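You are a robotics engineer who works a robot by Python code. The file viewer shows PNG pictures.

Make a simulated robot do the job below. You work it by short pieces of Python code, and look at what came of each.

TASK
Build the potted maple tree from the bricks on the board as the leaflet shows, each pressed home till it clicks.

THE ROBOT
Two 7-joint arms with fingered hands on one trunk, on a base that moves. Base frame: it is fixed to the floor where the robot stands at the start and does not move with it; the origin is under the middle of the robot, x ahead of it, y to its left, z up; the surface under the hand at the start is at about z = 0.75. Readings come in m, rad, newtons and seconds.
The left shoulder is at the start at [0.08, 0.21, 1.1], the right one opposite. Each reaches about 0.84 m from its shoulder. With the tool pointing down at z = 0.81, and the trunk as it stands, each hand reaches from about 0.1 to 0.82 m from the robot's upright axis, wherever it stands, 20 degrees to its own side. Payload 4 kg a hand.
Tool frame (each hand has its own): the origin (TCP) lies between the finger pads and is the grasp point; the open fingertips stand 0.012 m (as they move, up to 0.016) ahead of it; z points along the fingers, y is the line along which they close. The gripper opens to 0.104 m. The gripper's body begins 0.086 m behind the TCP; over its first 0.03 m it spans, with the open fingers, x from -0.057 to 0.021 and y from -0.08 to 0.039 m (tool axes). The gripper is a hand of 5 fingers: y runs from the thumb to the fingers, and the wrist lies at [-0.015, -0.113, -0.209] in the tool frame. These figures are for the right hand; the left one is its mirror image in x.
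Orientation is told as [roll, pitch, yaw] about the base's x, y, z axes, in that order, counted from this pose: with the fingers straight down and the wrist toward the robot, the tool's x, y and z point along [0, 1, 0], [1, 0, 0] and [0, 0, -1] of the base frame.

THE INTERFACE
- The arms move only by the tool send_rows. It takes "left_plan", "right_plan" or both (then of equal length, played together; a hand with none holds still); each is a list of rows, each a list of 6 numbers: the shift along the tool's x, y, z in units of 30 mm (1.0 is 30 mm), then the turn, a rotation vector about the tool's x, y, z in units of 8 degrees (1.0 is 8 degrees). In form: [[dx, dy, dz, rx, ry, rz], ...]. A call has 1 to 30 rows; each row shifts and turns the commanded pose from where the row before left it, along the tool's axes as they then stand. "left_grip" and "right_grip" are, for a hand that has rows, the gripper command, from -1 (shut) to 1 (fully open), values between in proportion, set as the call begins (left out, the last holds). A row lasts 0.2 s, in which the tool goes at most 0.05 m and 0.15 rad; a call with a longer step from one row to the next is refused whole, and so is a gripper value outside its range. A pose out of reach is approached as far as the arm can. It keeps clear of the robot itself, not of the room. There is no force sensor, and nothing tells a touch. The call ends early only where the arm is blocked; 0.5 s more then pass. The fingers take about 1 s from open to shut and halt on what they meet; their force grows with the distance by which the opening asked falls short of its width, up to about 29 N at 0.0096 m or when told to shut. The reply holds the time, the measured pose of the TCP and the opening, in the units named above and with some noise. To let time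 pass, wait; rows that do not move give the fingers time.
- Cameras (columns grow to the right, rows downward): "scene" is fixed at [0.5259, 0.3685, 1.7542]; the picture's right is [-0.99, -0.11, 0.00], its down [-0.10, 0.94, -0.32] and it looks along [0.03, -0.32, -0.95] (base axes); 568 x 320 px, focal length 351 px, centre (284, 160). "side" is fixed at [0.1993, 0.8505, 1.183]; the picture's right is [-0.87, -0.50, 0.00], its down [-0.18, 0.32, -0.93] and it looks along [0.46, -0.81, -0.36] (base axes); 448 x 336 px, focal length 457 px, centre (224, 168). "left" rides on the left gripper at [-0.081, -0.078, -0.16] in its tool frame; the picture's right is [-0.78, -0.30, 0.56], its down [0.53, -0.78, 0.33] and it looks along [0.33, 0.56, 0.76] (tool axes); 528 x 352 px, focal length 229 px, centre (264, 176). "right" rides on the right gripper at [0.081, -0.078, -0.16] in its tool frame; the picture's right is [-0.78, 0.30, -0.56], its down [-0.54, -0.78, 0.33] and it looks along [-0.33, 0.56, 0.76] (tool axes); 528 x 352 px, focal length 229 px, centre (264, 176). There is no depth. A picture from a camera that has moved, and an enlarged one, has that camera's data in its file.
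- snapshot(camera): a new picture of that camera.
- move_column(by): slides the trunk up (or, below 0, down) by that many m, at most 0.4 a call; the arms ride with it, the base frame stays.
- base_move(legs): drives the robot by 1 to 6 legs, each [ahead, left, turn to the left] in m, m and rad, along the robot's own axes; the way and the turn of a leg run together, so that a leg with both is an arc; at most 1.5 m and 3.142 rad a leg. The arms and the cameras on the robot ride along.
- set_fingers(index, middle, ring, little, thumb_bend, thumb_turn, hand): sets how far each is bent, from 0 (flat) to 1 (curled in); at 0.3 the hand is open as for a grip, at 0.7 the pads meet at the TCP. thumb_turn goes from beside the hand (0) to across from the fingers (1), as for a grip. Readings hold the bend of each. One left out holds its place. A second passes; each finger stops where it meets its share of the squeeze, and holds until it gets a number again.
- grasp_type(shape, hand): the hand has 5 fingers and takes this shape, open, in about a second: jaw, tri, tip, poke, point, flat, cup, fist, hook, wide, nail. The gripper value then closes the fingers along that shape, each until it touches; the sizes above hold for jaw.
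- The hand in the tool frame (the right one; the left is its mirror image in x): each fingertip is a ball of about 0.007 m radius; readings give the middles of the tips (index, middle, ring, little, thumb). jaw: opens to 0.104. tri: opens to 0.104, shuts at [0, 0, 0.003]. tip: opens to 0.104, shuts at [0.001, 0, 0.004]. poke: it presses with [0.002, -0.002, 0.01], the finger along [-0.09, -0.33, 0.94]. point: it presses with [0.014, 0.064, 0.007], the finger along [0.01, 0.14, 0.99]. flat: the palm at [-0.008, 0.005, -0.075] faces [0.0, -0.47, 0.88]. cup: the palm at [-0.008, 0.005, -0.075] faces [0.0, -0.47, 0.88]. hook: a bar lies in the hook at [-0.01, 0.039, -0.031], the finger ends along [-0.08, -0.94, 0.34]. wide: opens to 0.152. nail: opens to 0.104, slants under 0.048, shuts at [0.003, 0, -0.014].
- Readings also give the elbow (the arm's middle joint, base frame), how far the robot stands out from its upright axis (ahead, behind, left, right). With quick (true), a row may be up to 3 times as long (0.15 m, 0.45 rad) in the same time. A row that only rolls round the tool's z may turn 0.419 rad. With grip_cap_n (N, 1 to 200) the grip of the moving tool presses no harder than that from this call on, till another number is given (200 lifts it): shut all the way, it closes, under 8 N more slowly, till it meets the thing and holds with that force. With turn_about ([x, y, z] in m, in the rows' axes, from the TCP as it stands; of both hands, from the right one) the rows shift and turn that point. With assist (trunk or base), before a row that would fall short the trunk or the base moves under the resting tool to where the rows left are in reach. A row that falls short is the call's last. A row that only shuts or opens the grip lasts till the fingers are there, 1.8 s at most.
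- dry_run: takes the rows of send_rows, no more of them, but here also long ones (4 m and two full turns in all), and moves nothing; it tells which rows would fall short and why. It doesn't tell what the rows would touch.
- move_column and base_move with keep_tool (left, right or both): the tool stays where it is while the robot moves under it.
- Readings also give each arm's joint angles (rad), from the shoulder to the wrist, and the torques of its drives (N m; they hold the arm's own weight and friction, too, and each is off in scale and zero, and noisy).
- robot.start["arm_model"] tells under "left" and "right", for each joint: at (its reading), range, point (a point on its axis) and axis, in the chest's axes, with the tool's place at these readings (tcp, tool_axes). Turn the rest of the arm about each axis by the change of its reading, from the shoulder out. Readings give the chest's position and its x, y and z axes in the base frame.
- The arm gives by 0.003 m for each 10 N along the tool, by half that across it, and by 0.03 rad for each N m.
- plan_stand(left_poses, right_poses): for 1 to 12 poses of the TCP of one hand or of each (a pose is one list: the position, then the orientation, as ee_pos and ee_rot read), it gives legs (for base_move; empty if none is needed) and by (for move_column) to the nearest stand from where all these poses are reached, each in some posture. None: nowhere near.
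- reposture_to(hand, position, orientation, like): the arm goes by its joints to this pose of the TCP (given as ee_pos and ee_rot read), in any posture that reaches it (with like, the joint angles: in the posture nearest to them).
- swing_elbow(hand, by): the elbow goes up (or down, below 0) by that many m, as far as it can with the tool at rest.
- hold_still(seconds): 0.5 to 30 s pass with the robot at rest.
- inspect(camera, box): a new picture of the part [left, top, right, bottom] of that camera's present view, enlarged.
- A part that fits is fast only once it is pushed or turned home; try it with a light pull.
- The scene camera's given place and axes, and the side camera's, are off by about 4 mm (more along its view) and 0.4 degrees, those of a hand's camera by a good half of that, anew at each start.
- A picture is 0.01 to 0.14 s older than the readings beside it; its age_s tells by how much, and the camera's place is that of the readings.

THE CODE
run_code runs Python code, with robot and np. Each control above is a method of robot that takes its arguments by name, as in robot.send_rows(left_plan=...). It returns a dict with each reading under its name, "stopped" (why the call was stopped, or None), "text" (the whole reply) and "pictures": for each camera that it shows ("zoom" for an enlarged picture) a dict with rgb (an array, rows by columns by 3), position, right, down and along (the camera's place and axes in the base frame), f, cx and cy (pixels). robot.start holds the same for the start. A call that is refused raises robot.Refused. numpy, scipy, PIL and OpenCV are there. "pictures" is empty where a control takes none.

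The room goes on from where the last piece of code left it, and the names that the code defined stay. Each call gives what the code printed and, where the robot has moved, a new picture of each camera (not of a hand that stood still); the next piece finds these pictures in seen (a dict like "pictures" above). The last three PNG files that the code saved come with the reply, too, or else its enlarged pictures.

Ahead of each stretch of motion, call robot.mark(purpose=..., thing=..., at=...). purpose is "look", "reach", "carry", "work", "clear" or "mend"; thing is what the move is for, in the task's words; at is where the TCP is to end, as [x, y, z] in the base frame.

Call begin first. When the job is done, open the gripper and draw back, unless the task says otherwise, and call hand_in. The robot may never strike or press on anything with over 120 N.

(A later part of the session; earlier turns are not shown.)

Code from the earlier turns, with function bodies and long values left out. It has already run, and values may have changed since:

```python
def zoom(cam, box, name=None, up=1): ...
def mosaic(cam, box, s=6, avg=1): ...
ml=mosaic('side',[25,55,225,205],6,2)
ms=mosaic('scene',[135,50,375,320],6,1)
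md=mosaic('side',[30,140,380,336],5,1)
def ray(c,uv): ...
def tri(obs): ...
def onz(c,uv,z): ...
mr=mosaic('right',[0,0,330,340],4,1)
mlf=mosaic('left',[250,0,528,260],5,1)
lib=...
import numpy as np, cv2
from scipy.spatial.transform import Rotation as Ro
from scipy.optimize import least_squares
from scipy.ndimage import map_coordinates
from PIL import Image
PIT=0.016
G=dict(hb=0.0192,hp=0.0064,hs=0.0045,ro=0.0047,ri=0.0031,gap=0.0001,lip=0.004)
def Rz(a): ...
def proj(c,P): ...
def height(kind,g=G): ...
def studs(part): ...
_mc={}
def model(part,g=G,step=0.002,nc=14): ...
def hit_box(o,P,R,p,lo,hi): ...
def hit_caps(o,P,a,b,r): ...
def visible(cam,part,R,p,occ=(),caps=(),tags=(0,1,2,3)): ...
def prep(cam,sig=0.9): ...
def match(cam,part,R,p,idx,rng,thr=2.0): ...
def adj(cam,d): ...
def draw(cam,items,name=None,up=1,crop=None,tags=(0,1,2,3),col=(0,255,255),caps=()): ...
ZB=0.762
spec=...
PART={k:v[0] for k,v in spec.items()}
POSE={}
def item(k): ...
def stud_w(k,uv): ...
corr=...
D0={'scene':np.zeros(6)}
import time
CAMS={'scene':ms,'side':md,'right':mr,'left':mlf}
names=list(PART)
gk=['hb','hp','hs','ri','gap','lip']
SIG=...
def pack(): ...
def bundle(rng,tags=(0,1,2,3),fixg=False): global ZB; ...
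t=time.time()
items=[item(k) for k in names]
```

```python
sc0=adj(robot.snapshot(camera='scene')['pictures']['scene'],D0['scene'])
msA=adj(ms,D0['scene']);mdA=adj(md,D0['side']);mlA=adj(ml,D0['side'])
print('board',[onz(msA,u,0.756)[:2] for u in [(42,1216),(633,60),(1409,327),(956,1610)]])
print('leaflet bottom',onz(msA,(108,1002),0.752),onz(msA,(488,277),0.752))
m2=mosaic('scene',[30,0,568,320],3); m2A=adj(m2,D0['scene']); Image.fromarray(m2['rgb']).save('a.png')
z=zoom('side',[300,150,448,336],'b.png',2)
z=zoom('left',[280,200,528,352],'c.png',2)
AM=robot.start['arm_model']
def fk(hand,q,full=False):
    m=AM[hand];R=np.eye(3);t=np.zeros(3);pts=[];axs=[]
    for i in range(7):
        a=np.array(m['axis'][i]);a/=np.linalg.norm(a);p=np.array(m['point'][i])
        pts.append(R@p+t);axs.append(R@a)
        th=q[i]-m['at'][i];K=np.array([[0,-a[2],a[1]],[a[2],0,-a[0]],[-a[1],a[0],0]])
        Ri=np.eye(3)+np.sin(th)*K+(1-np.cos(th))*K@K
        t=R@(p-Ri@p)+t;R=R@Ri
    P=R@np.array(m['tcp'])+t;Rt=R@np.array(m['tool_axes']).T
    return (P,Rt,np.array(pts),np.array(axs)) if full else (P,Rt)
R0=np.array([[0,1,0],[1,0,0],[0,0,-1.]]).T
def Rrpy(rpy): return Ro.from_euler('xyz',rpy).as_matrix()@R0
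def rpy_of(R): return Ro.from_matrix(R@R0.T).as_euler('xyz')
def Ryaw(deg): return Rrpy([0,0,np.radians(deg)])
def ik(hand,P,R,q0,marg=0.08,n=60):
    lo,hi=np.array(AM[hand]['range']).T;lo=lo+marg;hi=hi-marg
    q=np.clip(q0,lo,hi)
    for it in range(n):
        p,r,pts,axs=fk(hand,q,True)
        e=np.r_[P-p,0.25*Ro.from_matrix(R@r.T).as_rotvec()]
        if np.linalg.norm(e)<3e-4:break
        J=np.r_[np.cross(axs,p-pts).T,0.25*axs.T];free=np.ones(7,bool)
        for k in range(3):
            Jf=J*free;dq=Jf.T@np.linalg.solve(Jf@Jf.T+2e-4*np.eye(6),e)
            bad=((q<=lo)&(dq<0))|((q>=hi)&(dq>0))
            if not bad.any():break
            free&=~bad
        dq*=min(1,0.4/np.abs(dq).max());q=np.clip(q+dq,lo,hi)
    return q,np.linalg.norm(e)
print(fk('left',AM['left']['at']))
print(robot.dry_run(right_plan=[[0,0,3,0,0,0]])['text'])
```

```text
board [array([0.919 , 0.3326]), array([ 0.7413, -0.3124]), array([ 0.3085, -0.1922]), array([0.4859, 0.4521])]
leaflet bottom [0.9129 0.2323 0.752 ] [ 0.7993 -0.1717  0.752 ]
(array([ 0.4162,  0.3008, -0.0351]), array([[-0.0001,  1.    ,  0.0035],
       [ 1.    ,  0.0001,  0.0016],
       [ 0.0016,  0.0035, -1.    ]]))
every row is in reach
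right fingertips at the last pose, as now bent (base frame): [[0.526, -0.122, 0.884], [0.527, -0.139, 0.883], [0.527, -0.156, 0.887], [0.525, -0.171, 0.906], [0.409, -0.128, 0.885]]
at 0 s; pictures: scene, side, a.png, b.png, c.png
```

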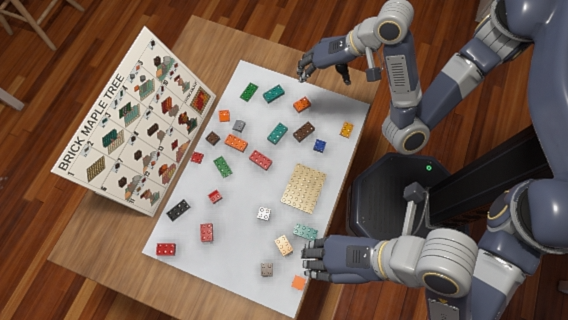

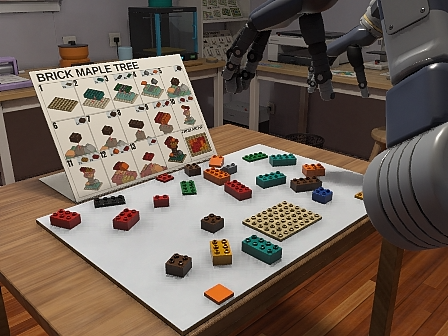

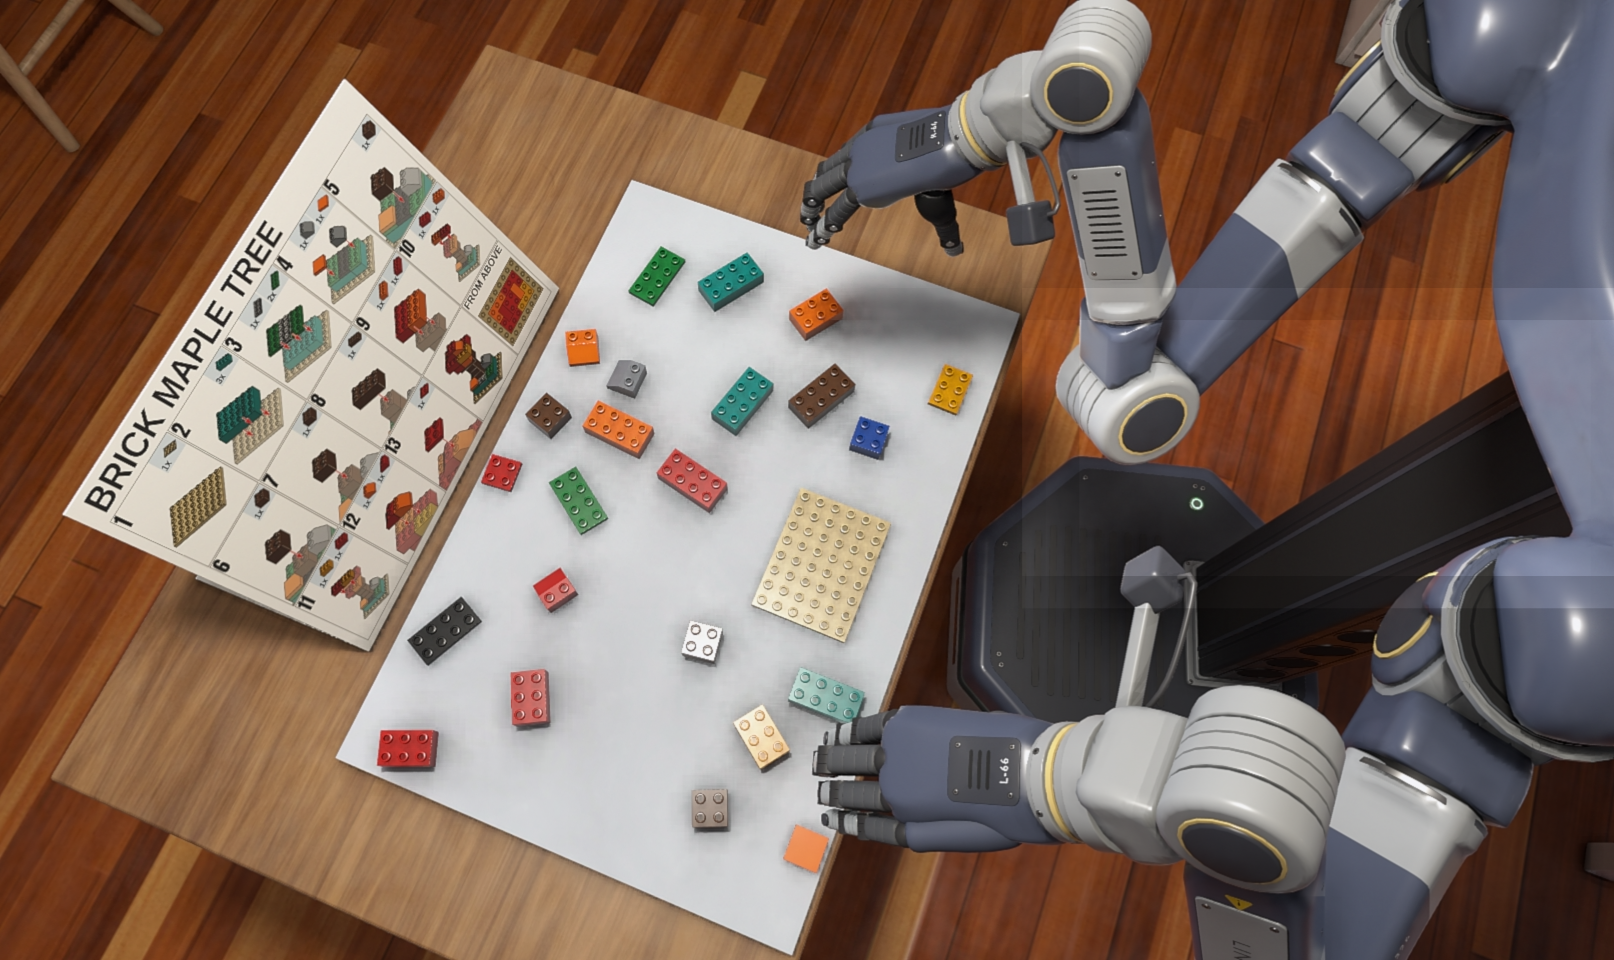

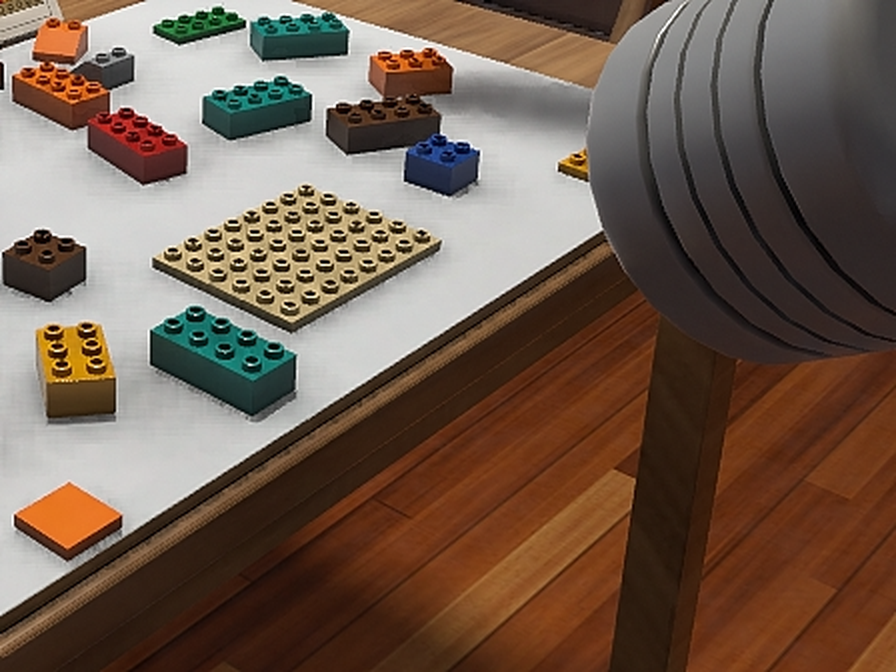

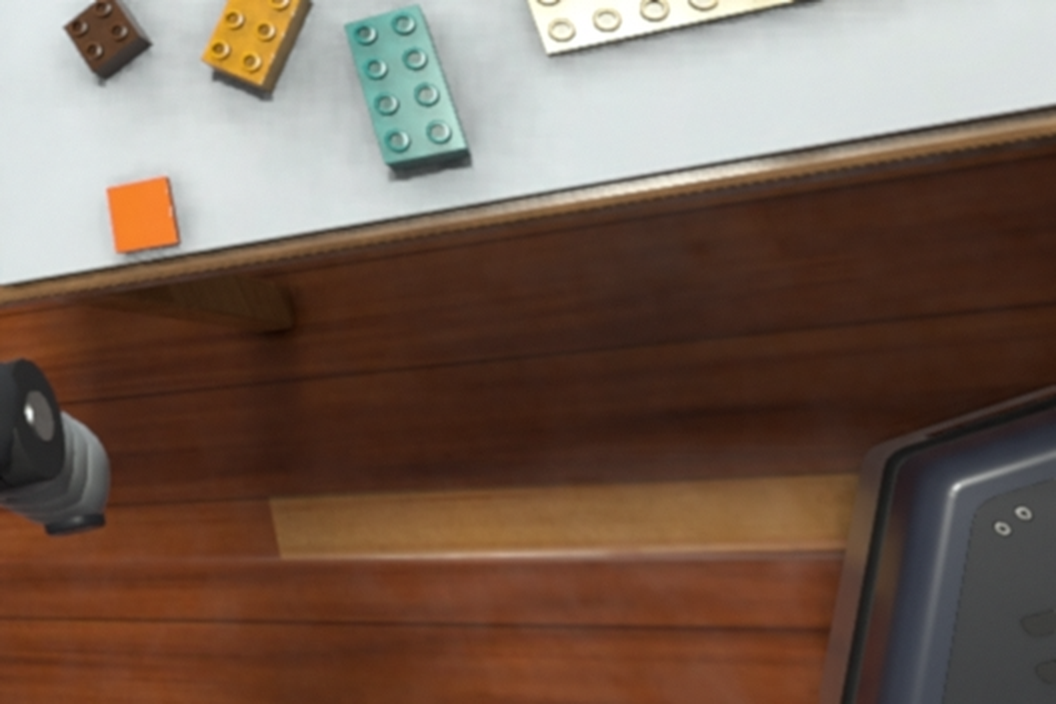

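```python
rs=[robot.snapshot(camera='left') for i in range(8)]
print(rs[0].keys())
for r in rs[:5]: print(r.get('left_ee_pos'),r.get('left_ee_rot'),r['pictures']['left']['position'],r['pictures']['left']['along'],r['clock'] if 'clock' in r else None)
print(rs[0]['text'])
print('table corner',onz(m2A,(1052,243),0.75),onz(m2A,(487,44),0.75))
print('base pts',[onz(m2A,u,0.2)[:2] for u in [(953,570),(948,680),(1070,458),(1200,468)]])
sd0=adj(robot.snapshot(camera='side')['pictures']['side'],D0['side'])
for u in [(300+660/6.05,150+335/3.6*0.595),(300+738/6.05,150+365/6.05)]:
    d=ray(sd0,u); print([ (sd0['position']+d*t).round(3) for t in (1.1,1.2,1.3)])
print('leaflet top',tri([(m2A,(64,514)),(mlA,(21,102))]))
```

```text
dict_keys(['stopped', 'text', 'taken', 'pictures'])
None None [0.3448 0.2221 1.2209] [ 0.5543  0.3343 -0.7622] None
None None [0.3448 0.2221 1.2209] [ 0.5543  0.3343 -0.7622] None
None None [0.3448 0.2221 1.2209] [ 0.5543  0.3343 -0.7622] None
None None [0.3448 0.2221 1.2209] [ 0.5543  0.3343 -0.7622] None
None None [0.3448 0.2221 1.2209] [ 0.5543  0.3343 -0.7622] None
taken
table corner [ 0.2744 -0.2857  0.75  ] [ 0.9392 -0.484   0.75  ]
base pts [array([ 0.2775, -0.0562]), array([0.2768, 0.11  ]), array([ 0.1037, -0.2568]), array([-0.0986, -0.2618])]
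[array([ 0.295, -0.154,  0.73 ]), array([ 0.304, -0.245,  0.689]), array([ 0.313, -0.336,  0.649])]
[array([ 0.267, -0.154,  0.724]), array([ 0.274, -0.245,  0.683]), array([ 0.28 , -0.335,  0.642])]
leaflet top (array([1.0576, 0.1919, 1.0122]), [np.float64(0.0001675115817026611), np.float64(0.00016751158170279215)])
at 0 s; pictures: none, as the robot has not moved
```

```python
BC=POSE['base'][:2].copy(); TH=POSE['base'][2]-np.pi   # u axis
def uvw(u,v,z=0): 
    return np.r_[BC+(Rz(TH)@np.array([(u-4)*PIT,(v-3)*PIT,0]))[:2],z]
YV=np.degrees(TH)+90; print(YV)
def pk(k,z=0.77): return np.r_[POSE[k][:2],z]
tasks=[('left','teal3',pk('teal3'),-15.3),('left','pl',uvw(6,3,.777),YV),('right','teal2',pk('teal2'),59),('right','teal1',pk('teal1'),41),('right','plU',uvw(3,3,.777),YV+90),
('right','green1',pk('green1'),65),('right','plV',uvw(4,3,.79),YV),('left','green2',pk('green2'),-51),('left','black',pk('black'),48),('right','gslope',pk('gslope'),74),('left','gslope',pk('gslope'),-106),('left','tile',pk('tile'),-16),
('left','brownC',pk('brownC'),8),('left','brownA',pk('brownA'),-34),('right','brownA',pk('brownA'),56),('right','orange24',pk('orange24'),-21),('right','orange23',pk('orange23'),40),('left','red23a',pk('red23a'),-78),('left','red23b',pk('red23b'),-83),('left','red23b',pk('red23b'),6),
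('left','topV',uvw(4,3,.94),YV),('right','topV',uvw(4,3,.94),YV),('left','topU',uvw(4,3,.91),YV-90),('right','topU',uvw(4,3,.91),YV+90),('left','top+U',uvw(4,3,.91),YV+90),('right','top180',uvw(4,3,.93),YV+180),('left','top180',uvw(4,3,.93),YV-180),
('left','rslope',pk('rslope'),-138),('right','rslope',pk('rslope'),42),('right','oslope',pk('oslope'),12),('right','redplate',pk('redplate'),-11),('right','redplate',pk('redplate'),79),('left','redplate',pk('redplate'),-11),('left','yellow',pk('yellow23'),37),('left','yellow',pk('yellow23'),-52)]
rng_=np.random.default_rng(0)
def feas(hand,P,yaw,stand,h,tries=4):
    Rb=Rz(stand[2]);Pc=Rb.T@(P-[stand[0],stand[1],h]);Rc=Rb.T@Ryaw(yaw)
    w=Pc+Rc@[0,-0.113,-0.209];sh=np.array([0.077,0.21*(1 if hand=='left' else -1),0])
    if np.linalg.norm(w-sh)>0.6:return None
    q0=np.array(AM[hand]['at'])
    for t in range(tries):
        q,e=ik(hand,Pc,Rc,q0+(rng_.normal(size=7)*0.6 if t else 0),n=40)
        if e<1e-3:return q
    return None
hs=[1.0,1.1,1.2,1.3,1.4]
for stand in [(0.15,0.12,np.radians(-16)),(0.17,0.06,np.radians(-10))]:
    print(stand)
    for hand,n,P,yaw in tasks:
        print('  ',hand,n,round(yaw),''.join('#' if feas(hand,P,yaw,stand,h) is not None else '.' for h in hs))
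```

```text
-16.357109364692292
(0.15, 0.12, np.float64(-0.2792526803190927))
   left teal3 -15 ..#.#
   left pl -16 #####
   right teal2 59 #####
   right teal1 41 #####
   right plU 74 #####
   right green1 65 ###..
   right plV -16 #####
   left green2 -51 #####
   left black 48 ###..
   right gslope 74 ###..
   left gslope -106 ###..
   left tile -16 .####
   left brownC 8 #####
   left brownA -34 ####.
   right brownA 56 ##...
   right orange24 -21 ####.
   right orange23 40 #####
   left red23a -78 ####.
   left red23b -83 #....
   left red23b 6 ####.
   left topV -16 #####
   right topV -16 #####
   left topU -106 #####
   right topU 74 #####
   left top+U 74 ..#.#
   right top180 164 #.###
   left top180 -196 #####
   left rslope -138 ##...
   right rslope 42 ###..
   right oslope 12 ####.
   right redplate -11 ##...
   right redplate 79 .....
   left redplate -11 ####.
   left yellow 37 #####
   left yellow -52 #####
(0.17, 0.06, np.float64(-0.17453292519943295))
   left teal3 -15 ..##.
   left pl -16 ####.
   right teal2 59 #####
   right teal1 41 #####
   right plU 74 #####
   right green1 65 ####.
   right plV -16 #####
   left green2 -51 #####
   left black 48 ####.
   right gslope 74 ####.
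   left gslope -106 ###..
   left tile -16 .####
   left brownC 8 #####
   left brownA -34 ####.
   right brownA 56 ###..
   right orange24 -21 ####.
   right orange23 40 #####
   left red23a -78 ####.
   left red23b -83 .....
   left red23b 6 ####.
   left topV -16 #####
   right topV -16 #####
   left topU -106 #####
   right topU 74 #####
   left top+U 74 ..#.#
   right top180 164 #####
   left top180 -196 ##.##
   left rslope -138 ##...
   right rslope 42 ###..
   right oslope 12 ####.
   right redplate -11 ###..
   right redplate 79 .....
   left redplate -11 ####.
   left yellow 37 #####
   left yellow -52 #####
at 0 s; pictures: none, as the robot has not moved
```

```python
LOG=[]
def brief(r,hands=('left','right')):
    print('t',r.get('clock'),'stopped',r['stopped'])
    for h in hands:
        print(h,np.array(r[h+'_ee_pos']),np.degrees(r[h+'_ee_rot']).round(2),'w',r[h+'_gripper_width'],r[h+'_shape'],'elbow',r[h+'_elbow'],'q',r[h+'_joint angles'])
th=np.radians(-14.5);V=np.array([[np.sin(th),-(1-np.cos(th))],[1-np.cos(th),np.sin(th)]])/th
al=np.linalg.solve(V,[0.16,0.10]);print(al)
robot.mark(purpose='reach',thing='teal 2x4 bricks',at=[0.64,0.29,1.16])
r=robot.move_column(by=0.1);LOG.append(r);brief(r)
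r=robot.base_move(legs=[[float(al[0]),float(al[1]),float(th)]]);LOG.append(r);print(r['text'])
for k,v in r['pictures'].items():print(k,{a:v[a] for a in v if a!='rgb'})
```

```text
[0.1465 0.1197]
t 1.8 stopped None
left [0.4219 0.3035 1.1606] [-0.17  0.17  0.  ] w 0.1036 jaw elbow [0.2124, 0.4733, 1.135] q [1.07, 1.403, -0.62, 1.948, 1.257, -2.014, 0.545]
right [ 0.4689 -0.1286  1.0766] [-0.06  0.17 -0.06] w 0.1034 jaw elbow [0.2488, -0.0298, 1.0296] q [-0.777, 1.025, 0.625, 1.983, -0.744, -2.014, -0.401]
clock: 3.8
left_ee_pos: [0.6443, 0.2924, 1.1607]
left_ee_rot: [-0.004, 0.006, -0.248]
left_gripper_width: 0.1036
left_shape: jaw
left_bend: [0.3, 0.3, 0.3, 0.3, 0.3, 0.97]
left_fingertips: [[-0.0066, 0.0579, 0.0034], [0.011, 0.0599, 0.0045], [0.0282, 0.06, -0.0003], [0.0427, 0.0572, -0.0187], [0.0, -0.0583, 0.0017]]
left_joint angles: [1.07, 1.403, -0.62, 1.946, 1.257, -2.014, 0.545]
left_joint torques: [0.45, 11.15, 1.93, -0.74, -0.39, 0.74, 0.1]
left_elbow: [0.4794, 0.5094, 1.1334]
right_ee_pos: [0.5848, -0.1357, 1.0765]
right_ee_rot: [-0.002, 0.005, -0.247]
right_gripper_width: 0.1034
right_shape: jaw
right_bend: [0.3, 0.3, 0.3, 0.3, 0.3, 0.97]
right_fingertips: [[0.0048, 0.0584, 0.003], [-0.0107, 0.0594, 0.0042], [-0.0283, 0.0587, -0.0001], [-0.0438, 0.0564, -0.0188], [0.0004, -0.06, 0.0021]]
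right_joint angles: [-0.777, 1.026, 0.625, 1.983, -0.744, -2.014, -0.401]
right_joint torques: [-0.13, 13.21, -2.33, 1.44, 0.23, 0.69, -0.02]
right_elbow: [0.394, 0.0117, 1.0313]
trunk travel left (down, up): [-0.574, 0.266]
robot x, y, heading: [0.1605, 0.1047, -0.246]
stands out: [0.547, 0.27, 0.55, 0.299]
chest position: [0.1651, 0.1028, 1.1987]
chest axes: [[0.9697, -0.2444, -0.0034], [0.2444, 0.9697, -0.0019], [0.0038, 0.001, 1.0]]
at 4 s; pictures: scene, right, left, side
```

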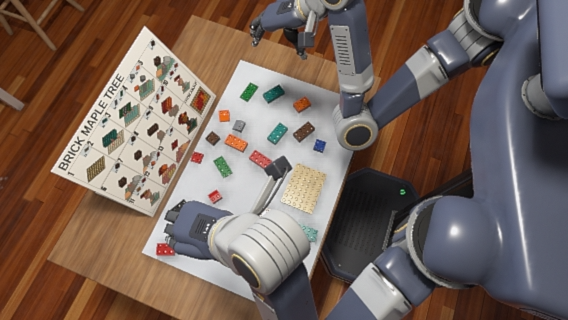

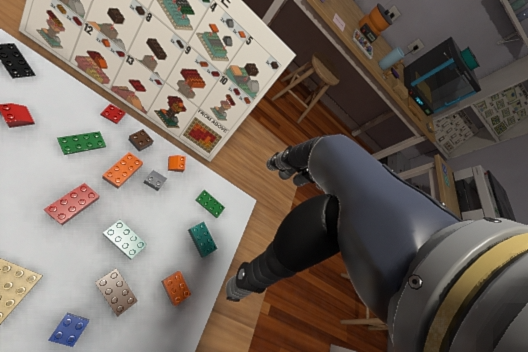

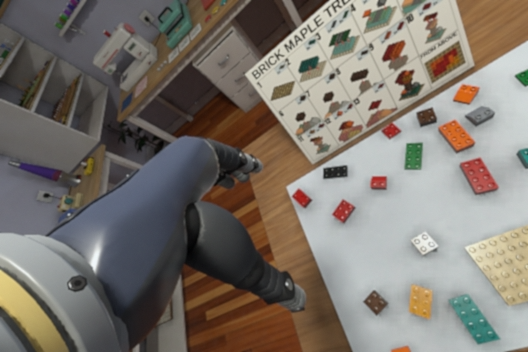

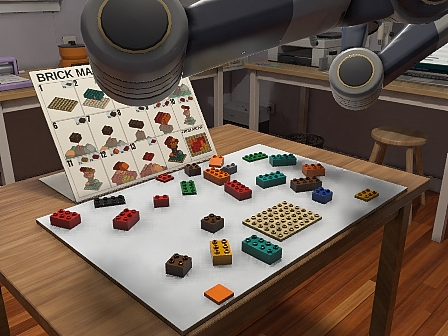

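```python
ITEM={k:item(k) for k in names}      # where each part is (map frame)
def grab(cam,box=None,s=3):
    W,H={'scene':(568,320),'side':(448,336)}.get(cam,(528,352))
    if box is None: box=[0,0,W,H]
    box=[max(0,int(box[0])),max(0,int(box[1])),min(W,int(box[2])),min(H,int(box[3]))]
    base=robot.snapshot(camera=cam)['pictures'][cam]
    tw,th=W/s,H/s;x0,y0,x1,y1=box
    out=np.zeros((int((y1-y0)*s),int((x1-x0)*s),3),np.float32);wt=np.zeros(out.shape[:2],np.float32)
    nx=max(1,int(np.ceil((x1-x0-tw)/(tw*0.85)))+1);ny=max(1,int(np.ceil((y1-y0-th)/(th*0.85)))+1)
    fe=np.minimum.outer(np.minimum(np.arange(H)+1,H-np.arange(H)),np.minimum(np.arange(W)+1,W-np.arange(W))).clip(0,40).astype(np.float32)
    for yy in np.linspace(y0,max(y0,y1-th),ny):
        for xx in np.linspace(x0,max(x0,x1-tw),nx):
            xx=min(xx,W-tw);yy=min(yy,H-th)
            z=zoom(cam,[xx,yy,xx+tw,yy+th]);k=z['f']/base['f']
            M=np.array([[s/k,0,(base['cx']-x0)*s-z['cx']*s/k+0.5*(s/k-1)],[0,s/k,(base['cy']-y0)*s-z['cy']*s/k+0.5*(s/k-1)]])
            f_=cv2.resize(fe,(z['rgb'].shape[1],z['rgb'].shape[0]))
            out+=cv2.warpAffine(z['rgb'].astype(np.float32)*f_[...,None],M,(out.shape[1],out.shape[0]));wt+=cv2.warpAffine(f_,M,(out.shape[1],out.shape[0]))
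    d=dict(base);d['rgb']=(out/np.maximum(wt,1e-3)[...,None]).clip(0,255).astype(np.uint8);d['f']=base['f']*s;d['cx']=(base['cx']-x0)*s;d['cy']=(base['cy']-y0)*s
    for k in('right','down','along'):d[k]=np.array(d[k],float)
    Rc=np.c_[d['right'],d['down'],d['along']];U,_,Vt=np.linalg.svd(Rc);Rc=U@Vt
    d['right'],d['down'],d['along']=Rc.T
    prep(d);return d
def camT(c):
    T=np.eye(4);T[:3,:3]=np.c_[c['right'],c['down'],c['along']];T[:3,3]=c['position'];return T
def withT(c,T):
    c=dict(c);c['position']=T[:3,3].copy();c['right'],c['down'],c['along']=T[:3,:3].T.copy();return c
def locate(c0,keys,rngs=(14,8,4,2.5,2),caps=(),extra=(),verbose=True,sig=(0.004,0.01)):
    d=np.zeros(6)
    for rng in rngs:
        c=adj(c0,d);Ws=[];U=[];Nn=[];Wt=[];per={}
        for k in keys:
            part,R,p=ITEM[k]
            occ=[ITEM[j] for j in ITEM if j!=k and np.linalg.norm(ITEM[j][2]-p)<0.2]+list(extra)
            idx=visible(c,part,R,p,occ,caps,tags=(0,1,2,3) if rng<9 else (0,2))
            if len(idx)<8:continue
            idx,uv,nn,w=match(c,part,R,p,idx,rng)
            per[k]=(sum(len(a) for a in Ws),len(idx))
            Ws.append(model(part)[0][idx]@R.T+p);U.append(uv);Nn.append(nn);Wt.append(w)
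        Ws,U,Nn,Wt=map(np.concatenate,(Ws,U,Nn,Wt))
        f=lambda d:np.sum((proj(adj(c0,d),Ws)-U)*Nn,1)*Wt
        pri=1/np.r_[[sig[0]]*3,[sig[1]]*3]
        for it in range(4):
            r=f(d);J=np.stack([(f(d+1e-6*e)-r)/1e-6 for e in np.eye(6)],1);w=1/(1+(r/max(0.5,rng/4))**2)
            d=d-np.linalg.solve(J.T@(J*w[:,None])+np.diag(pri**2),J.T@(r*w)+pri**2*d)
    r=f(d)
    if verbose:print('locate n',len(r),'med',np.median(np.abs(r)).round(2),'d mm',(d[:3]*1000).round(2),'deg',np.degrees(d[3:]).round(2),'poor:',{k:round(float(np.median(np.abs(r[a:a+n]))),2) for k,(a,n) in per.items() if n>10 and np.median(np.abs(r[a:a+n]))>0.5})
    return adj(c0,d)
def TT(P,R):
    T=np.eye(4);T[:3,:3]=R;T[:3,3]=P;return T
def eeT(r,h): return TT(r[h+'_ee_pos'],Rrpy(r[h+'_ee_rot']))
HE={'left':[],'right':[]}
def orth(T):
    T=T.copy();U,_,Vt=np.linalg.svd(T[:3,:3]);T[:3,:3]=U@Vt;return T
for h,m in(('left',mlf),('right',mr)):
    HE[h].append((orth(camT(m)),orth(camT(adj(m,D0[h]))),eeT(robot.start,h)))
t=time.time()
for h,box in(('left',[280,60,528,352]),('right',[0,30,260,352])):
    c=grab(h,box,4)
    X=np.linalg.inv(HE[h][0][0])@HE[h][0][1]
    cf=locate(withT(c,camT(c)@X),names)
    HE[h].append((camT(c),camT(cf),eeT(r,h)))
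    for g,f,e in HE[h]:
        M=np.linalg.inv(e)@g;X=np.linalg.inv(g)@f
        print(h,'mount given',M[:3,3],Ro.from_matrix(M[:3,:3]).as_rotvec(),'err',X[:3,3],Ro.from_matrix(X[:3,:3]).as_rotvec())
print(time.time()-t)
```

```text
locate n 3641 med 0.25 d mm [ 0.08 -1.11 -0.81] deg [-0.03 -0.1   0.11] poor: {'brownB': 0.83}
left mount given [-0.0819 -0.0769 -0.159 ] [-0.6775 -0.6714 -2.5063] err [ 0.0009 -0.0025  0.0019] [ 0.005   0.0024 -0.0036]
left mount given [-0.079  -0.0779 -0.1592] [-0.6755 -0.673  -2.5071] err [ 0.002  -0.0031  0.0024] [ 0.0054  0.0008 -0.0057]
locate n 3312 med 0.25 d mm [-1.63  0.86 -0.49] deg [ 0.05 -0.06 -0.11] poor: {'teal2': 0.68, 'brown24': 0.56, 'blue': 0.58}
right mount given [ 0.0798 -0.0793 -0.1594] [-0.6736  0.6705  2.5061] err [-0.0015 -0.0011 -0.0036] [ 0.004   0.0022 -0.0014]
right mount given [ 0.08   -0.0773 -0.1593] [-0.6731  0.6719  2.5044] err [-0.0026  0.0003 -0.0044] [0.0039 0.0024 0.001 ]
16.95855164527893
at 4 s; pictures: 160_zoom.png, 161_zoom.png, 162_zoom.png
```

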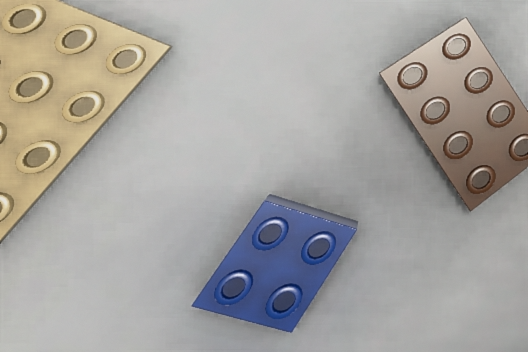

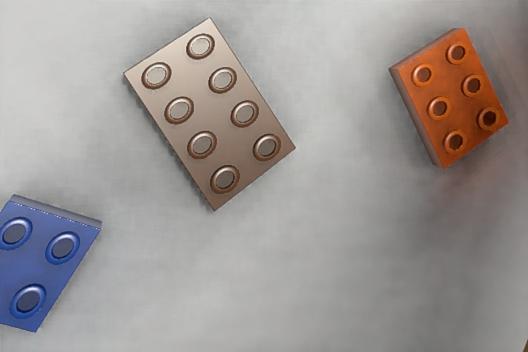

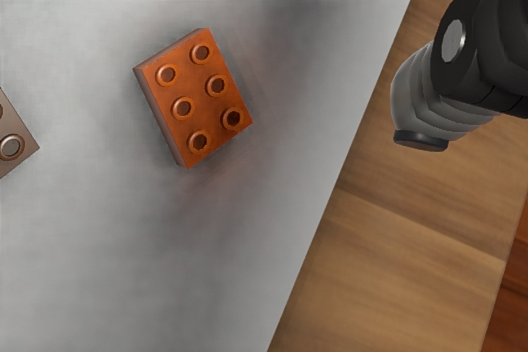

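```python
lib2=r'''
from scipy.spatial.transform import Slerp
def save1():
    Image.fromarray(np.zeros((2,2,3),np.uint8)).save('_.png')
def path_rows(T0,wps,v=0.04,w=0.13,blend=0.03,n=None,vend=None,ease=True):
    """rows along straight legs with rounded corners; wps: list of 4x4 poses"""
    Ts=[T0]+list(wps)
    seg=[max(np.linalg.norm(b[:3,3]-a[:3,3])/v,np.linalg.norm(Ro.from_matrix(a[:3,:3].T@b[:3,:3]).as_rotvec())/w,1e-4) for a,b in zip(Ts,Ts[1:])]
    S=np.r_[0,np.cumsum(seg)];Ps=np.array([T[:3,3] for T in Ts]);sl=Slerp(S,Ro.from_matrix([T[:3,:3] for T in Ts]))
    L=S[-1];bw=blend/v
    N=n or int(np.ceil(L+(1.5 if ease and L>1.2 else 0)-1e-6));N=max(N,1)
    st=np.ones(N)
    if ease and N>=4: st[0]=0.5;st[-1]=0.4;st[-2]=0.8
    s=np.cumsum(st)/st.sum()*L
    out=[];T=T0.copy();poses=[]
    for k,si in enumerate(s):
        si=min(si,L);b=min(bw,si,L-si);ss=np.clip(si+np.linspace(-b,b,9),0,L)
        P=np.array([np.interp(ss,S,Ps[:,j]).mean() for j in range(3)]);R=sl(ss).mean().as_matrix()
        d=T[:3,:3].T@(P-T[:3,3]);rv=Ro.from_matrix(T[:3,:3].T@R).as_rotvec()
        out.append([float(x) for x in np.r_[d/0.03,rv/np.radians(8)]]);T=TT(P,R);poses.append(T)
    return out,poses
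def go(plans,grips={},dry=False,cap=None,**kw):
    """plans: hand -> list of waypoints (map frame)"""
    rows={h:path_rows(CMD[h],w,**kw)[0] for h,w in plans.items()}
    N=max(len(x) for x in rows.values())
    kw2=dict(kw);kw2['n']=N
    rows={h:path_rows(CMD[h],w,**kw2)[0] for h,w in plans.items()}
    a={h+'_plan':x for h,x in rows.items()}
    if dry:
        t=robot.dry_run(**a)['text'];print(N,'rows;',t);return t
    for h,g in grips.items():a[h+'_grip']=float(g)
    if cap:a['grip_cap_n']=cap
    r=robot.send_rows(**a);LOG.append(r)
    for h,w in plans.items():CMD[h]=w[-1].copy()
    report(r,plans.keys());return r
def report(r,hands):
    global LAST
    LAST=r
    for h in hands:
        e=eeT(r,h)
        print(h,'t',r['clock'],'stopped',r['stopped'],'pos',e[:3,3],'err mm',((e[:3,3]-CMD[h][:3,3])*1000).round(1),'rot err',np.degrees(Ro.from_matrix(e[:3,:3]@CMD[h][:3,:3].T).as_rotvec()).round(1),'w',r[h+'_gripper_width'],'chest z',r['chest position'][2],'elbow',r[h+'_elbow'])
def gval(wd): return 2*wd/0.104-1
def Tat(P,yaw): return TT(np.array(P,float),Ryaw(yaw))
def up(T,dz):
    T=T.copy();T[2,3]+=dz;return T
def mark(p,thing,T): robot.mark(purpose=p,thing=thing,at=[round(float(x),4) for x in T[:3,3]])
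'''
open('lib2.py','w').write(lib2);exec(lib2)
MOUNT={}
def upd_mount():
    for h in HE:
        Ms=[np.linalg.inv(e)@f for g,f,e in HE[h]]
        MOUNT[h]=TT(np.mean([M[:3,3] for M in Ms],0),Ro.from_matrix([M[:3,:3] for M in Ms]).mean().as_matrix())
upd_mount()
CMD={h:HE[h][-1][1]@np.linalg.inv(MOUNT[h]) for h in HE}
mark('reach','teal 2x4 brick',Tat(pk('teal2'),59))
r=robot.grasp_type(shape='tri',hand='right');LOG.append(r);print(r['text'])
z=zoom('right',[210,100,430,320],'c.png',2)
z=zoom('scene',[235,0,345,70],'b.png',2)
```

```text
clock: 4.7
left_ee_pos: [0.6412, 0.2927, 1.1628]
left_ee_rot: [-0.002, 0.003, -0.246]
left_gripper_width: 0.1036
left_shape: jaw
left_bend: [0.3, 0.3, 0.3, 0.3, 0.3, 0.97]
left_fingertips: [[-0.0066, 0.0579, 0.0034], [0.011, 0.0599, 0.0045], [0.0282, 0.06, -0.0003], [0.0427, 0.0572, -0.0187], [0.0, -0.0583, 0.0017]]
left_joint angles: [1.07, 1.405, -0.62, 1.948, 1.258, -2.014, 0.546]
left_joint torques: [0.42, 10.56, 1.63, -1.3, -0.53, 0.85, 0.06]
left_elbow: [0.4794, 0.5094, 1.1334]
right_ee_pos: [0.5838, -0.137, 1.0751]
right_ee_rot: [-0.001, 0.001, -0.248]
right_gripper_width: 0.1021
right_shape: tri
right_bend: [0.31, 0.3, 0.93, 0.93, 0.3, 0.97]
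right_fingertips: [[0.0094, 0.0581, 0.0035], [-0.0094, 0.0591, 0.0047], [-0.0252, -0.0065, -0.0521], [-0.036, -0.009, -0.0566], [0.0004, -0.06, 0.0021]]
right_joint angles: [-0.777, 1.026, 0.623, 1.984, -0.745, -2.016, -0.401]
right_joint torques: [-0.15, 13.53, -2.35, 0.96, 0.3, 0.75, -0.05]
right_elbow: [0.394, 0.0117, 1.0313]
trunk travel left (down, up): [-0.574, 0.266]
robot x, y, heading: [0.1605, 0.1047, -0.246]
stands out: [0.545, 0.27, 0.55, 0.3]
chest position: [0.1632, 0.1016, 1.1995]
chest axes: [[0.9697, -0.2444, -0.0022], [0.2444, 0.9697, -0.0012], [0.0024, 0.0007, 1.0]]
at 5 s; pictures: scene, side, c.png, b.png
```

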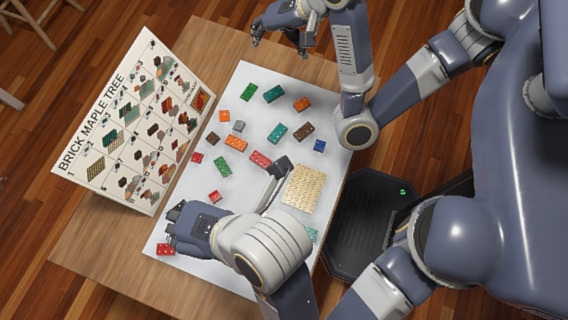

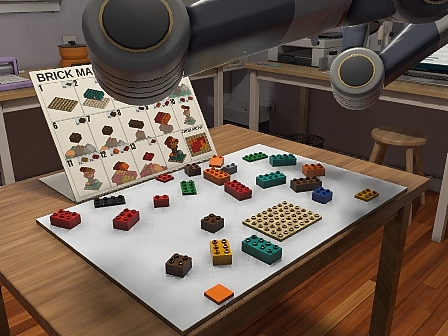

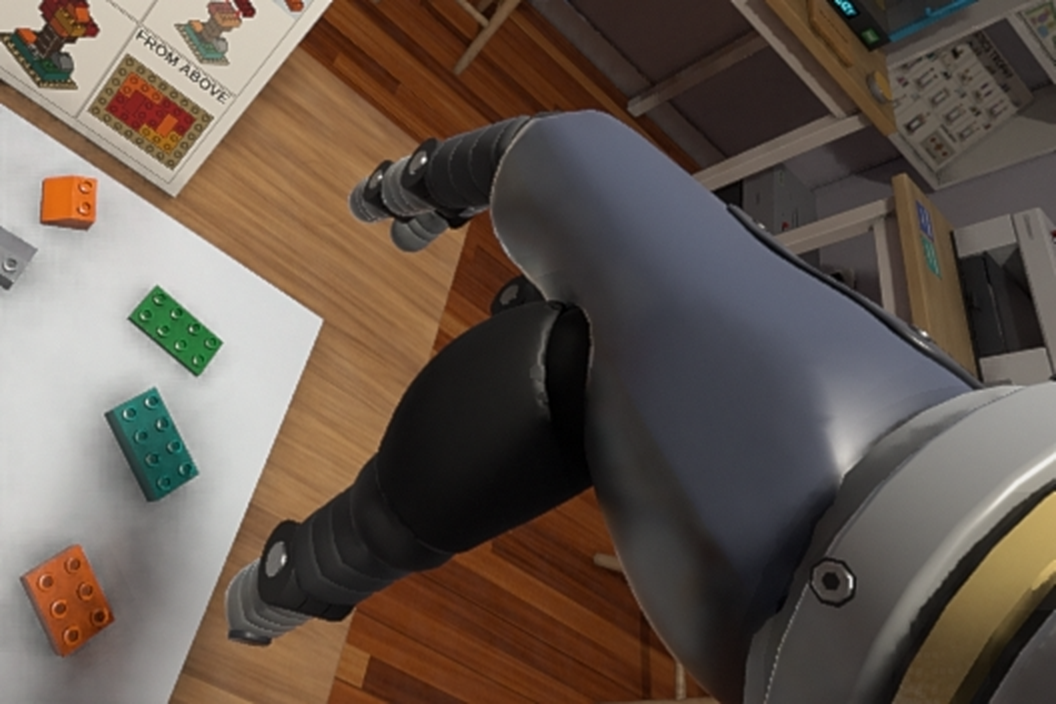

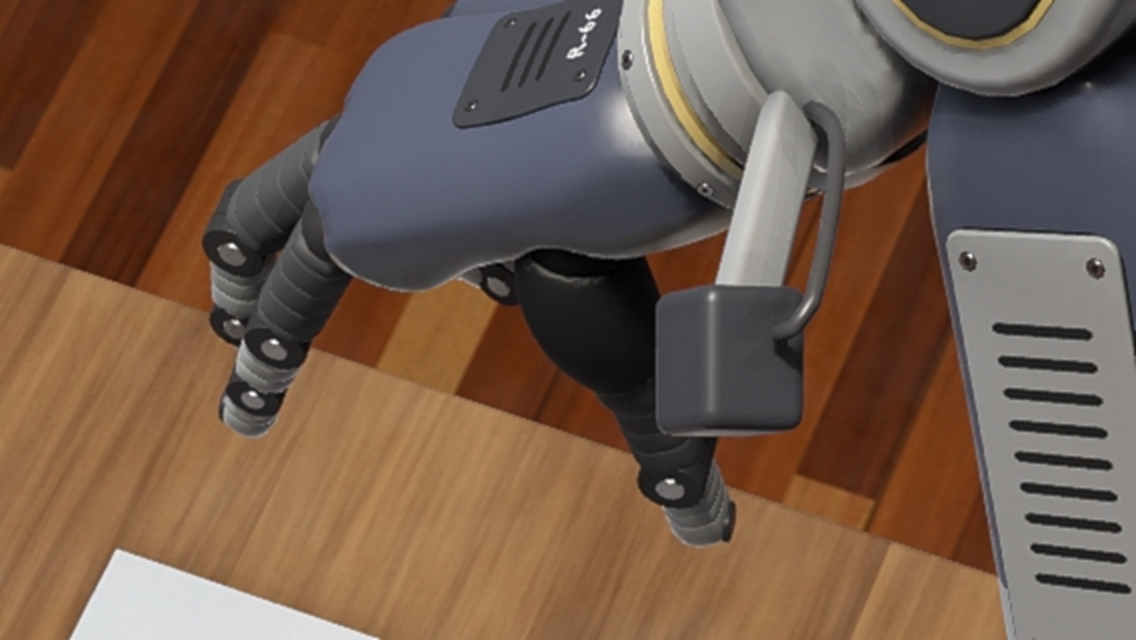

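```python
def hand_caps(h,T,r=None):
    r=r or LAST;tips=np.array(r[h+'_fingertips']);s=1 if h=='right' else -1
    L=[]
    for i,kx in enumerate([0.012,-0.008,-0.027,-0.045]):
        t=tips[i];kn=np.array([s*kx,0.028,-0.085]);mid=(t+kn)/2+[0,0.012,0]
        L+=[(t,mid,0.0105),(mid,kn,0.013)]
    t=tips[4];b=np.array([0,-0.035,-0.085]);mid=t*0.55+b*0.45+[0,-0.003,0]
    L+=[(t,mid,0.012),(mid,b,0.022),(np.array([-s*0.005,0.02,-0.09]),np.array([-s*0.01,-0.04,-0.13]),0.032),(np.array([-s*0.035,0.02,-0.09]),np.array([-s*0.025,-0.04,-0.13]),0.032)]
    return [(T[:3,:3]@a+T[:3,3],T[:3,:3]@b+T[:3,3],rr) for a,b,rr in L]
VIEW={}
def look(h,keys=None,box=None,s=3,held=None,rngs=(14,8,4,2.5,2),setcmd=True,cal=True):
    box=box or ([0,0,340,352] if h=='right' else [188,0,528,352])
    c=grab(h,box,s)
    g=camT(c);X=np.mean([np.linalg.inv(a)@b for a,b,_ in HE[h][-8:]],0)
    T=orth(g@X);caps=hand_caps(h,T@np.linalg.inv(MOUNT[h]))
    extra=[]
    if held is not None:
        W=T@np.linalg.inv(MOUNT[h])@INH[h];extra=[(PART[held],W[:3,:3],W[:3,3])]
    cf=locate(withT(c,T),keys or [k for k in ITEM if k!=held],caps=caps,extra=extra,rngs=rngs)
    if cal:HE[h].append((g,camT(cf),eeT(LAST,h)))
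    Tt=camT(cf)@np.linalg.inv(MOUNT[h])
    print(' tool by vision',Tt[:3,3],np.degrees(rpy_of(Tt[:3,:3])).round(2),'vs cmd mm',((Tt[:3,3]-CMD[h][:3,3])*1000).round(2),np.degrees(Ro.from_matrix(Tt[:3,:3]@CMD[h][:3,:3].T).as_rotvec()).round(2))
    if setcmd:CMD[h]=Tt
    VIEW[h]=cf;return cf
INH={}
LAST=r
ya=np.degrees(POSE['teal2'][2])
Tg=Tat(pk('teal2',0.779),ya)
go({'right':[up(Tg,0.10),up(Tg,0.04)]},dry=True)
mark('reach','teal 2x4 brick',Tg)
r=go({'right':[up(Tg,0.10),up(Tg,0.04)]},grips={'right':gval(0.082)})
print(r['right_fingertips'],r['right_joint angles'])
cf=look('right')
draw(cf,list(ITEM.values()),'a.png',caps=hand_caps('right',CMD['right']));
```

```text
13 rows; every row is in reach
right fingertips at the last pose, as now bent (base frame): [[0.608, -0.004, 0.817], [0.624, -0.012, 0.816], [0.603, -0.077, 0.872], [0.612, -0.084, 0.877], [0.555, -0.109, 0.817]]
right t 8.3 stopped None pos [ 0.586  -0.0592  0.8202] err mm [-1.7 -3.   1.2] rot err [-0.2  0.1 -0.2] w 0.0819 chest z 1.1994 elbow [0.2857, -0.0313, 0.9316]
[[0.0081, 0.0478, 0.0037], [-0.0095, 0.0482, 0.0044], [-0.0246, -0.0073, -0.0547], [-0.0358, -0.0076, -0.0622], [-0.0004, -0.0495, 0.0026]] [-0.852, 0.503, 0.998, 1.585, 0.218, -1.74, -1.337]
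locate n 2379 med 0.69 d mm [ 5.69 -3.08  4.07] deg [ 0.    1.12 -0.13] poor: {'base': 0.77, 'teal1': 1.22, 'teal2': 0.95, 'brown24': 1.15, 'blue': 0.83, 'orange24': 0.91, 'red24': 0.81, 'green2': 0.58, 'black': 0.8, 'brownB': 0.81, 'red23b': 0.59}
 tool by vision [ 0.5865 -0.0616  0.8229] [ 1.01  0.67 58.75] vs cmd mm [-1.19 -5.34  3.95] [-0.05  1.21 -0.37]
at 8 s; pictures: scene, right, side, a.png
```

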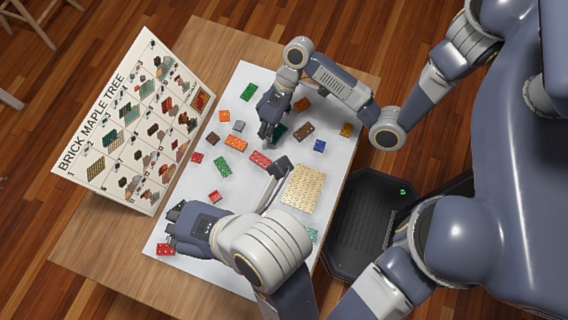

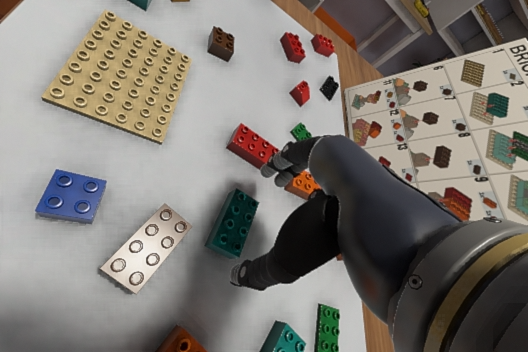

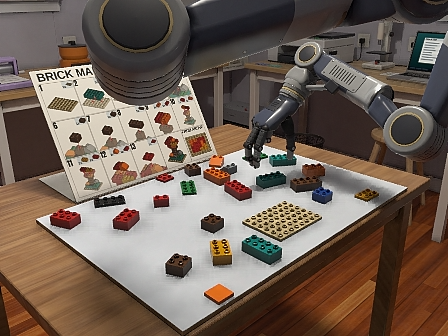

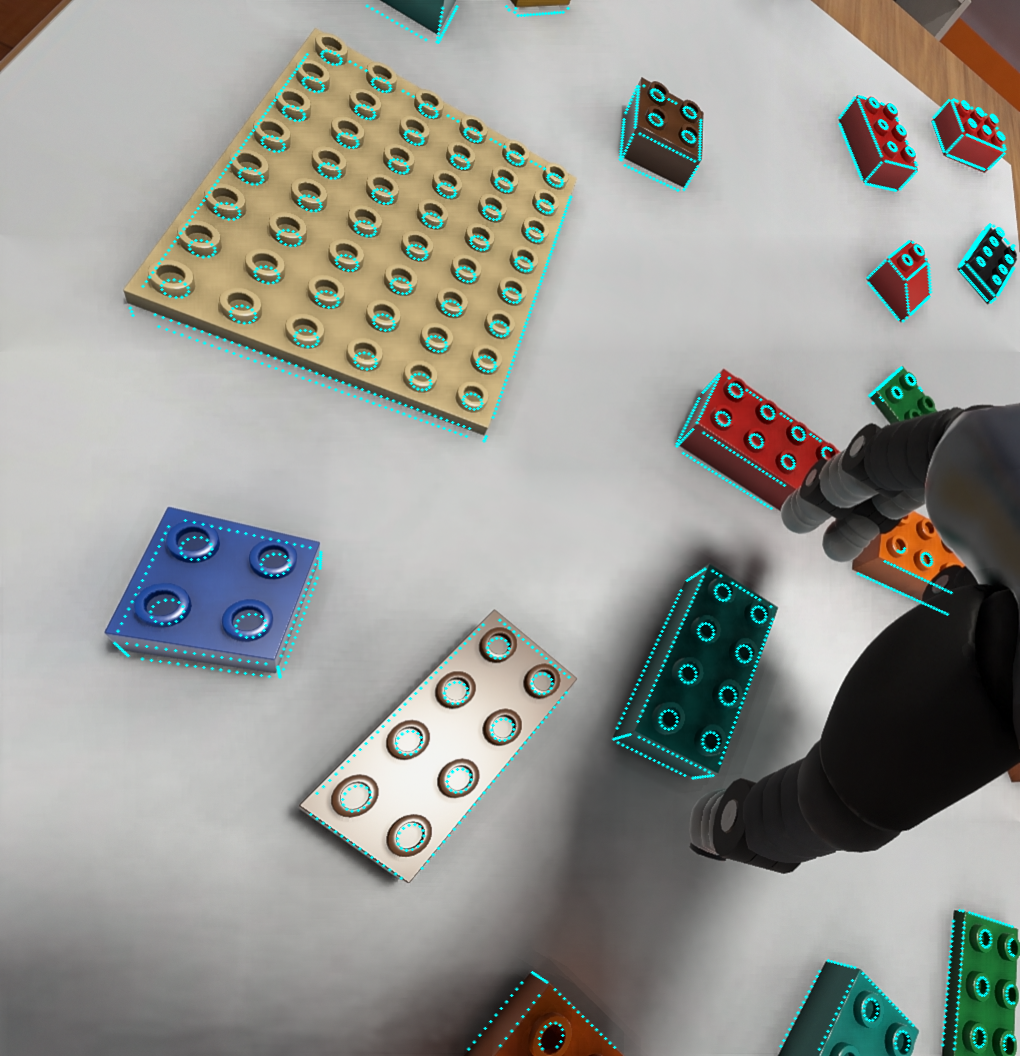

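```python
lib3=r'''
def edge_score(c,Ws,Ts):
    im=c['_g'];uv=proj(c,Ws);t=proj(c,Ws+1e-4*Ts)-uv;t/=np.linalg.norm(t,axis=1)[:,None]+1e-12
    n=np.stack([-t[:,1],t[:,0]],1)
    a=(uv+n-0.5).astype(np.float32)[None];b=(uv-n-0.5).astype(np.float32)[None]
    g=np.linalg.norm(cv2.remap(im,a,None,cv2.INTER_LINEAR)-cv2.remap(im,b,None,cv2.INTER_LINEAR),axis=2)[0]
    return np.mean(np.minimum(g,25))
def fit6(c,groups,rngs,pri,center,iters=3,free=None):
    """rigid move d (about center) of the groups [(part,R,p,idx)] that fits the picture(s); c may be a list with one groups list each"""
    cs=c if isinstance(c,list) else [c];gs=groups if isinstance(c,list) else [groups]
    D=np.eye(4);dsum=np.zeros(6)
    for rng in rngs:
        data=[]
        for cam,G_ in zip(cs,gs):
            Ws=[];U=[];Nn=[];Wt=[]
            for part,R,p,idx in G_:
                R2=D[:3,:3]@R;p2=D[:3,:3]@p+D[:3,3]
                if rng>5: idx=idx[model(part)[4][idx]!=1][::2]
                if len(idx)<3: continue
                i2,uv,nn,w=match(cam,part,R2,p2,idx,rng)
                Ws.append(model(part)[0][i2]@R2.T+p2);U.append(uv);Nn.append(nn);Wt.append(w)
            if Ws:data.append((cam,)+tuple(map(np.concatenate,(Ws,U,Nn,Wt))))
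        def f(d):
            Rd=Ro.from_rotvec(d[3:]).as_matrix()
            return np.concatenate([np.sum((proj(cam,(W-center)@Rd.T+center+d[:3])-U)*Nn,1)*Wt for cam,W,U,Nn,Wt in data])
        d=np.zeros(6)
        for it in range(iters):
            r=f(d);J=np.stack([(f(d+1e-6*e)-r)/1e-6 for e in np.eye(6)],1);w=1/(1+(r/max(0.5,rng/3))**2)
            A=J.T@(J*w[:,None])+np.diag(pri**2)
            d=d-np.linalg.solve(A,J.T@(r*w)+pri**2*(d+dsum))
        Rd=Ro.from_rotvec(d[3:]).as_matrix();D=TT(center+d[:3]-Rd@center,Rd)@D;dsum+=d
    r=f(d)
    return D,r,np.sqrt(np.diag(np.linalg.inv(A)))
def gscore(c,groups,D):
    Ws=np.concatenate([model(pt)[0][i]@R.T+p for pt,R,p,i in groups]);Ts=np.concatenate([model(pt)[1][i]@R.T for pt,R,p,i in groups])
    return edge_score(c,Ws@D[:3,:3].T+D[:3,3],Ts@D[:3,:3].T)
def coarse(c,groups,center,span=0.006,step=0.001,zs=(-.002,0,.002),top=3):
    Ws=np.concatenate([model(pt)[0][i]@R.T+p for pt,R,p,i in groups]);Ts=np.concatenate([model(pt)[1][i]@R.T for pt,R,p,i in groups])
    k=max(1,len(Ws)//700);Ws=Ws[::k];Ts=Ts[::k]
    cb=dict(c);cb['_g']=cv2.GaussianBlur(c['_g'],(0,0),1.5)*1.6
    g=np.arange(-span,span+1e-9,step);sc=[]
    for z in zs:
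        for x in g:
            for y in g: sc.append((edge_score(cb,Ws+[x,y,z],Ts),x,y,z))
    sc.sort(reverse=True);out=[]
    for s in sc:
        if all(np.linalg.norm(np.array(s[1:])-o)>0.0021 for o in out):out.append(np.array(s[1:]))
        if len(out)>=top:break
    return out
def locate(c0,keys,rngs=None,caps=(),extra=(),verbose=True,sig=(0.004,0.01)):
    def groups(c):
        out=[];ks=[]
        for k in keys:
            part,R,p=ITEM[k]
            occ=[ITEM[j] for j in ITEM if j!=k and np.linalg.norm(ITEM[j][2]-p)<0.2]+list(extra)
            idx=visible(c,part,R,p,occ,caps)
            if len(idx)>=8:out.append((part,R,p,idx));ks.append(k)
        return out,ks
    G_,ks=groups(c0);pri=1/np.r_[[sig[0]]*3,[sig[1]]*3];best=None
    cen=c0['position']+c0['along']*0.2
    for t in coarse(c0,G_,cen):
        D,r,_=fit6(c0,[(pt,R,p+t,i) for pt,R,p,i in G_],(8,6,4,3,2),pri,cen)
        D=D@TT(t,np.eye(3));s=gscore(c0,G_,D)
        if best is None or s>best[0]:best=(s,D)
    c=withT(c0,np.linalg.inv(best[1])@camT(c0));G_,ks=groups(c)
    D,r,sd=fit6(c,G_,(3,2,2),pri,cen);c=withT(c,np.linalg.inv(D)@camT(c))
    if verbose:
        poor={}
        for k,(pt,R,p,i) in zip(ks,G_):
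            i2,uv,nn,w=match(c,pt,R,p,i,3)
            if len(i2)>15:
                e=np.median(np.abs(np.sum((proj(c,model(pt)[0][i2]@R.T+p)-uv)*nn,1)))
                if e>0.7:poor[k]=round(float(e),2)
        print('locate n',len(r),'med',np.median(np.abs(r)).round(2),'score',round(float(gscore(c,G_,np.eye(4))),1),'shift mm',((c['position']-c0['position'])*1000).round(1),'poor',poor)
    return c
'''
open('lib3.py','w').write(lib3);exec(lib3)
HE['right'].pop();CMD['right']=up(Tg,0.04)
t=time.time();cf=look('right');print(time.time()-t)
draw(cf,list(ITEM.values()),'a.png',caps=hand_caps('right',CMD['right']));
for g,f,e in HE['right']:
    M=np.linalg.inv(e)@f;X=np.linalg.inv(g)@f
    print('mount',M[:3,3],Ro.from_matrix(M[:3,:3]).as_rotvec(),'err',X[:3,3],Ro.from_matrix(X[:3,:3]).as_rotvec())
```

```text
locate n 3046 med 0.23 score 22.5 shift mm [ 2.3 -3.5 -0.7] poor {'blue': 0.71}
 tool by vision [ 0.5861 -0.0619  0.8202] [ 0.07  0.17 58.86] vs cmd mm [-1.59 -5.67  1.25] [-0.11  0.15 -0.26]
7.924048662185669
mount [ 0.0827 -0.081  -0.1617] [-0.6752  0.6755  2.5025] err [-0.0015 -0.0011 -0.0036] [ 0.004   0.0022 -0.0014]
mount [ 0.0834 -0.0807 -0.1611] [-0.6747  0.678   2.5029] err [-0.0026  0.0003 -0.0044] [0.0039 0.0024 0.001 ]
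mount [ 0.0813 -0.0832 -0.1615] [-0.6729  0.6788  2.5042] err [ 0.      0.0032 -0.0032] [ 0.0029  0.0014 -0.0002]
at 8 s; pictures: a.png
```

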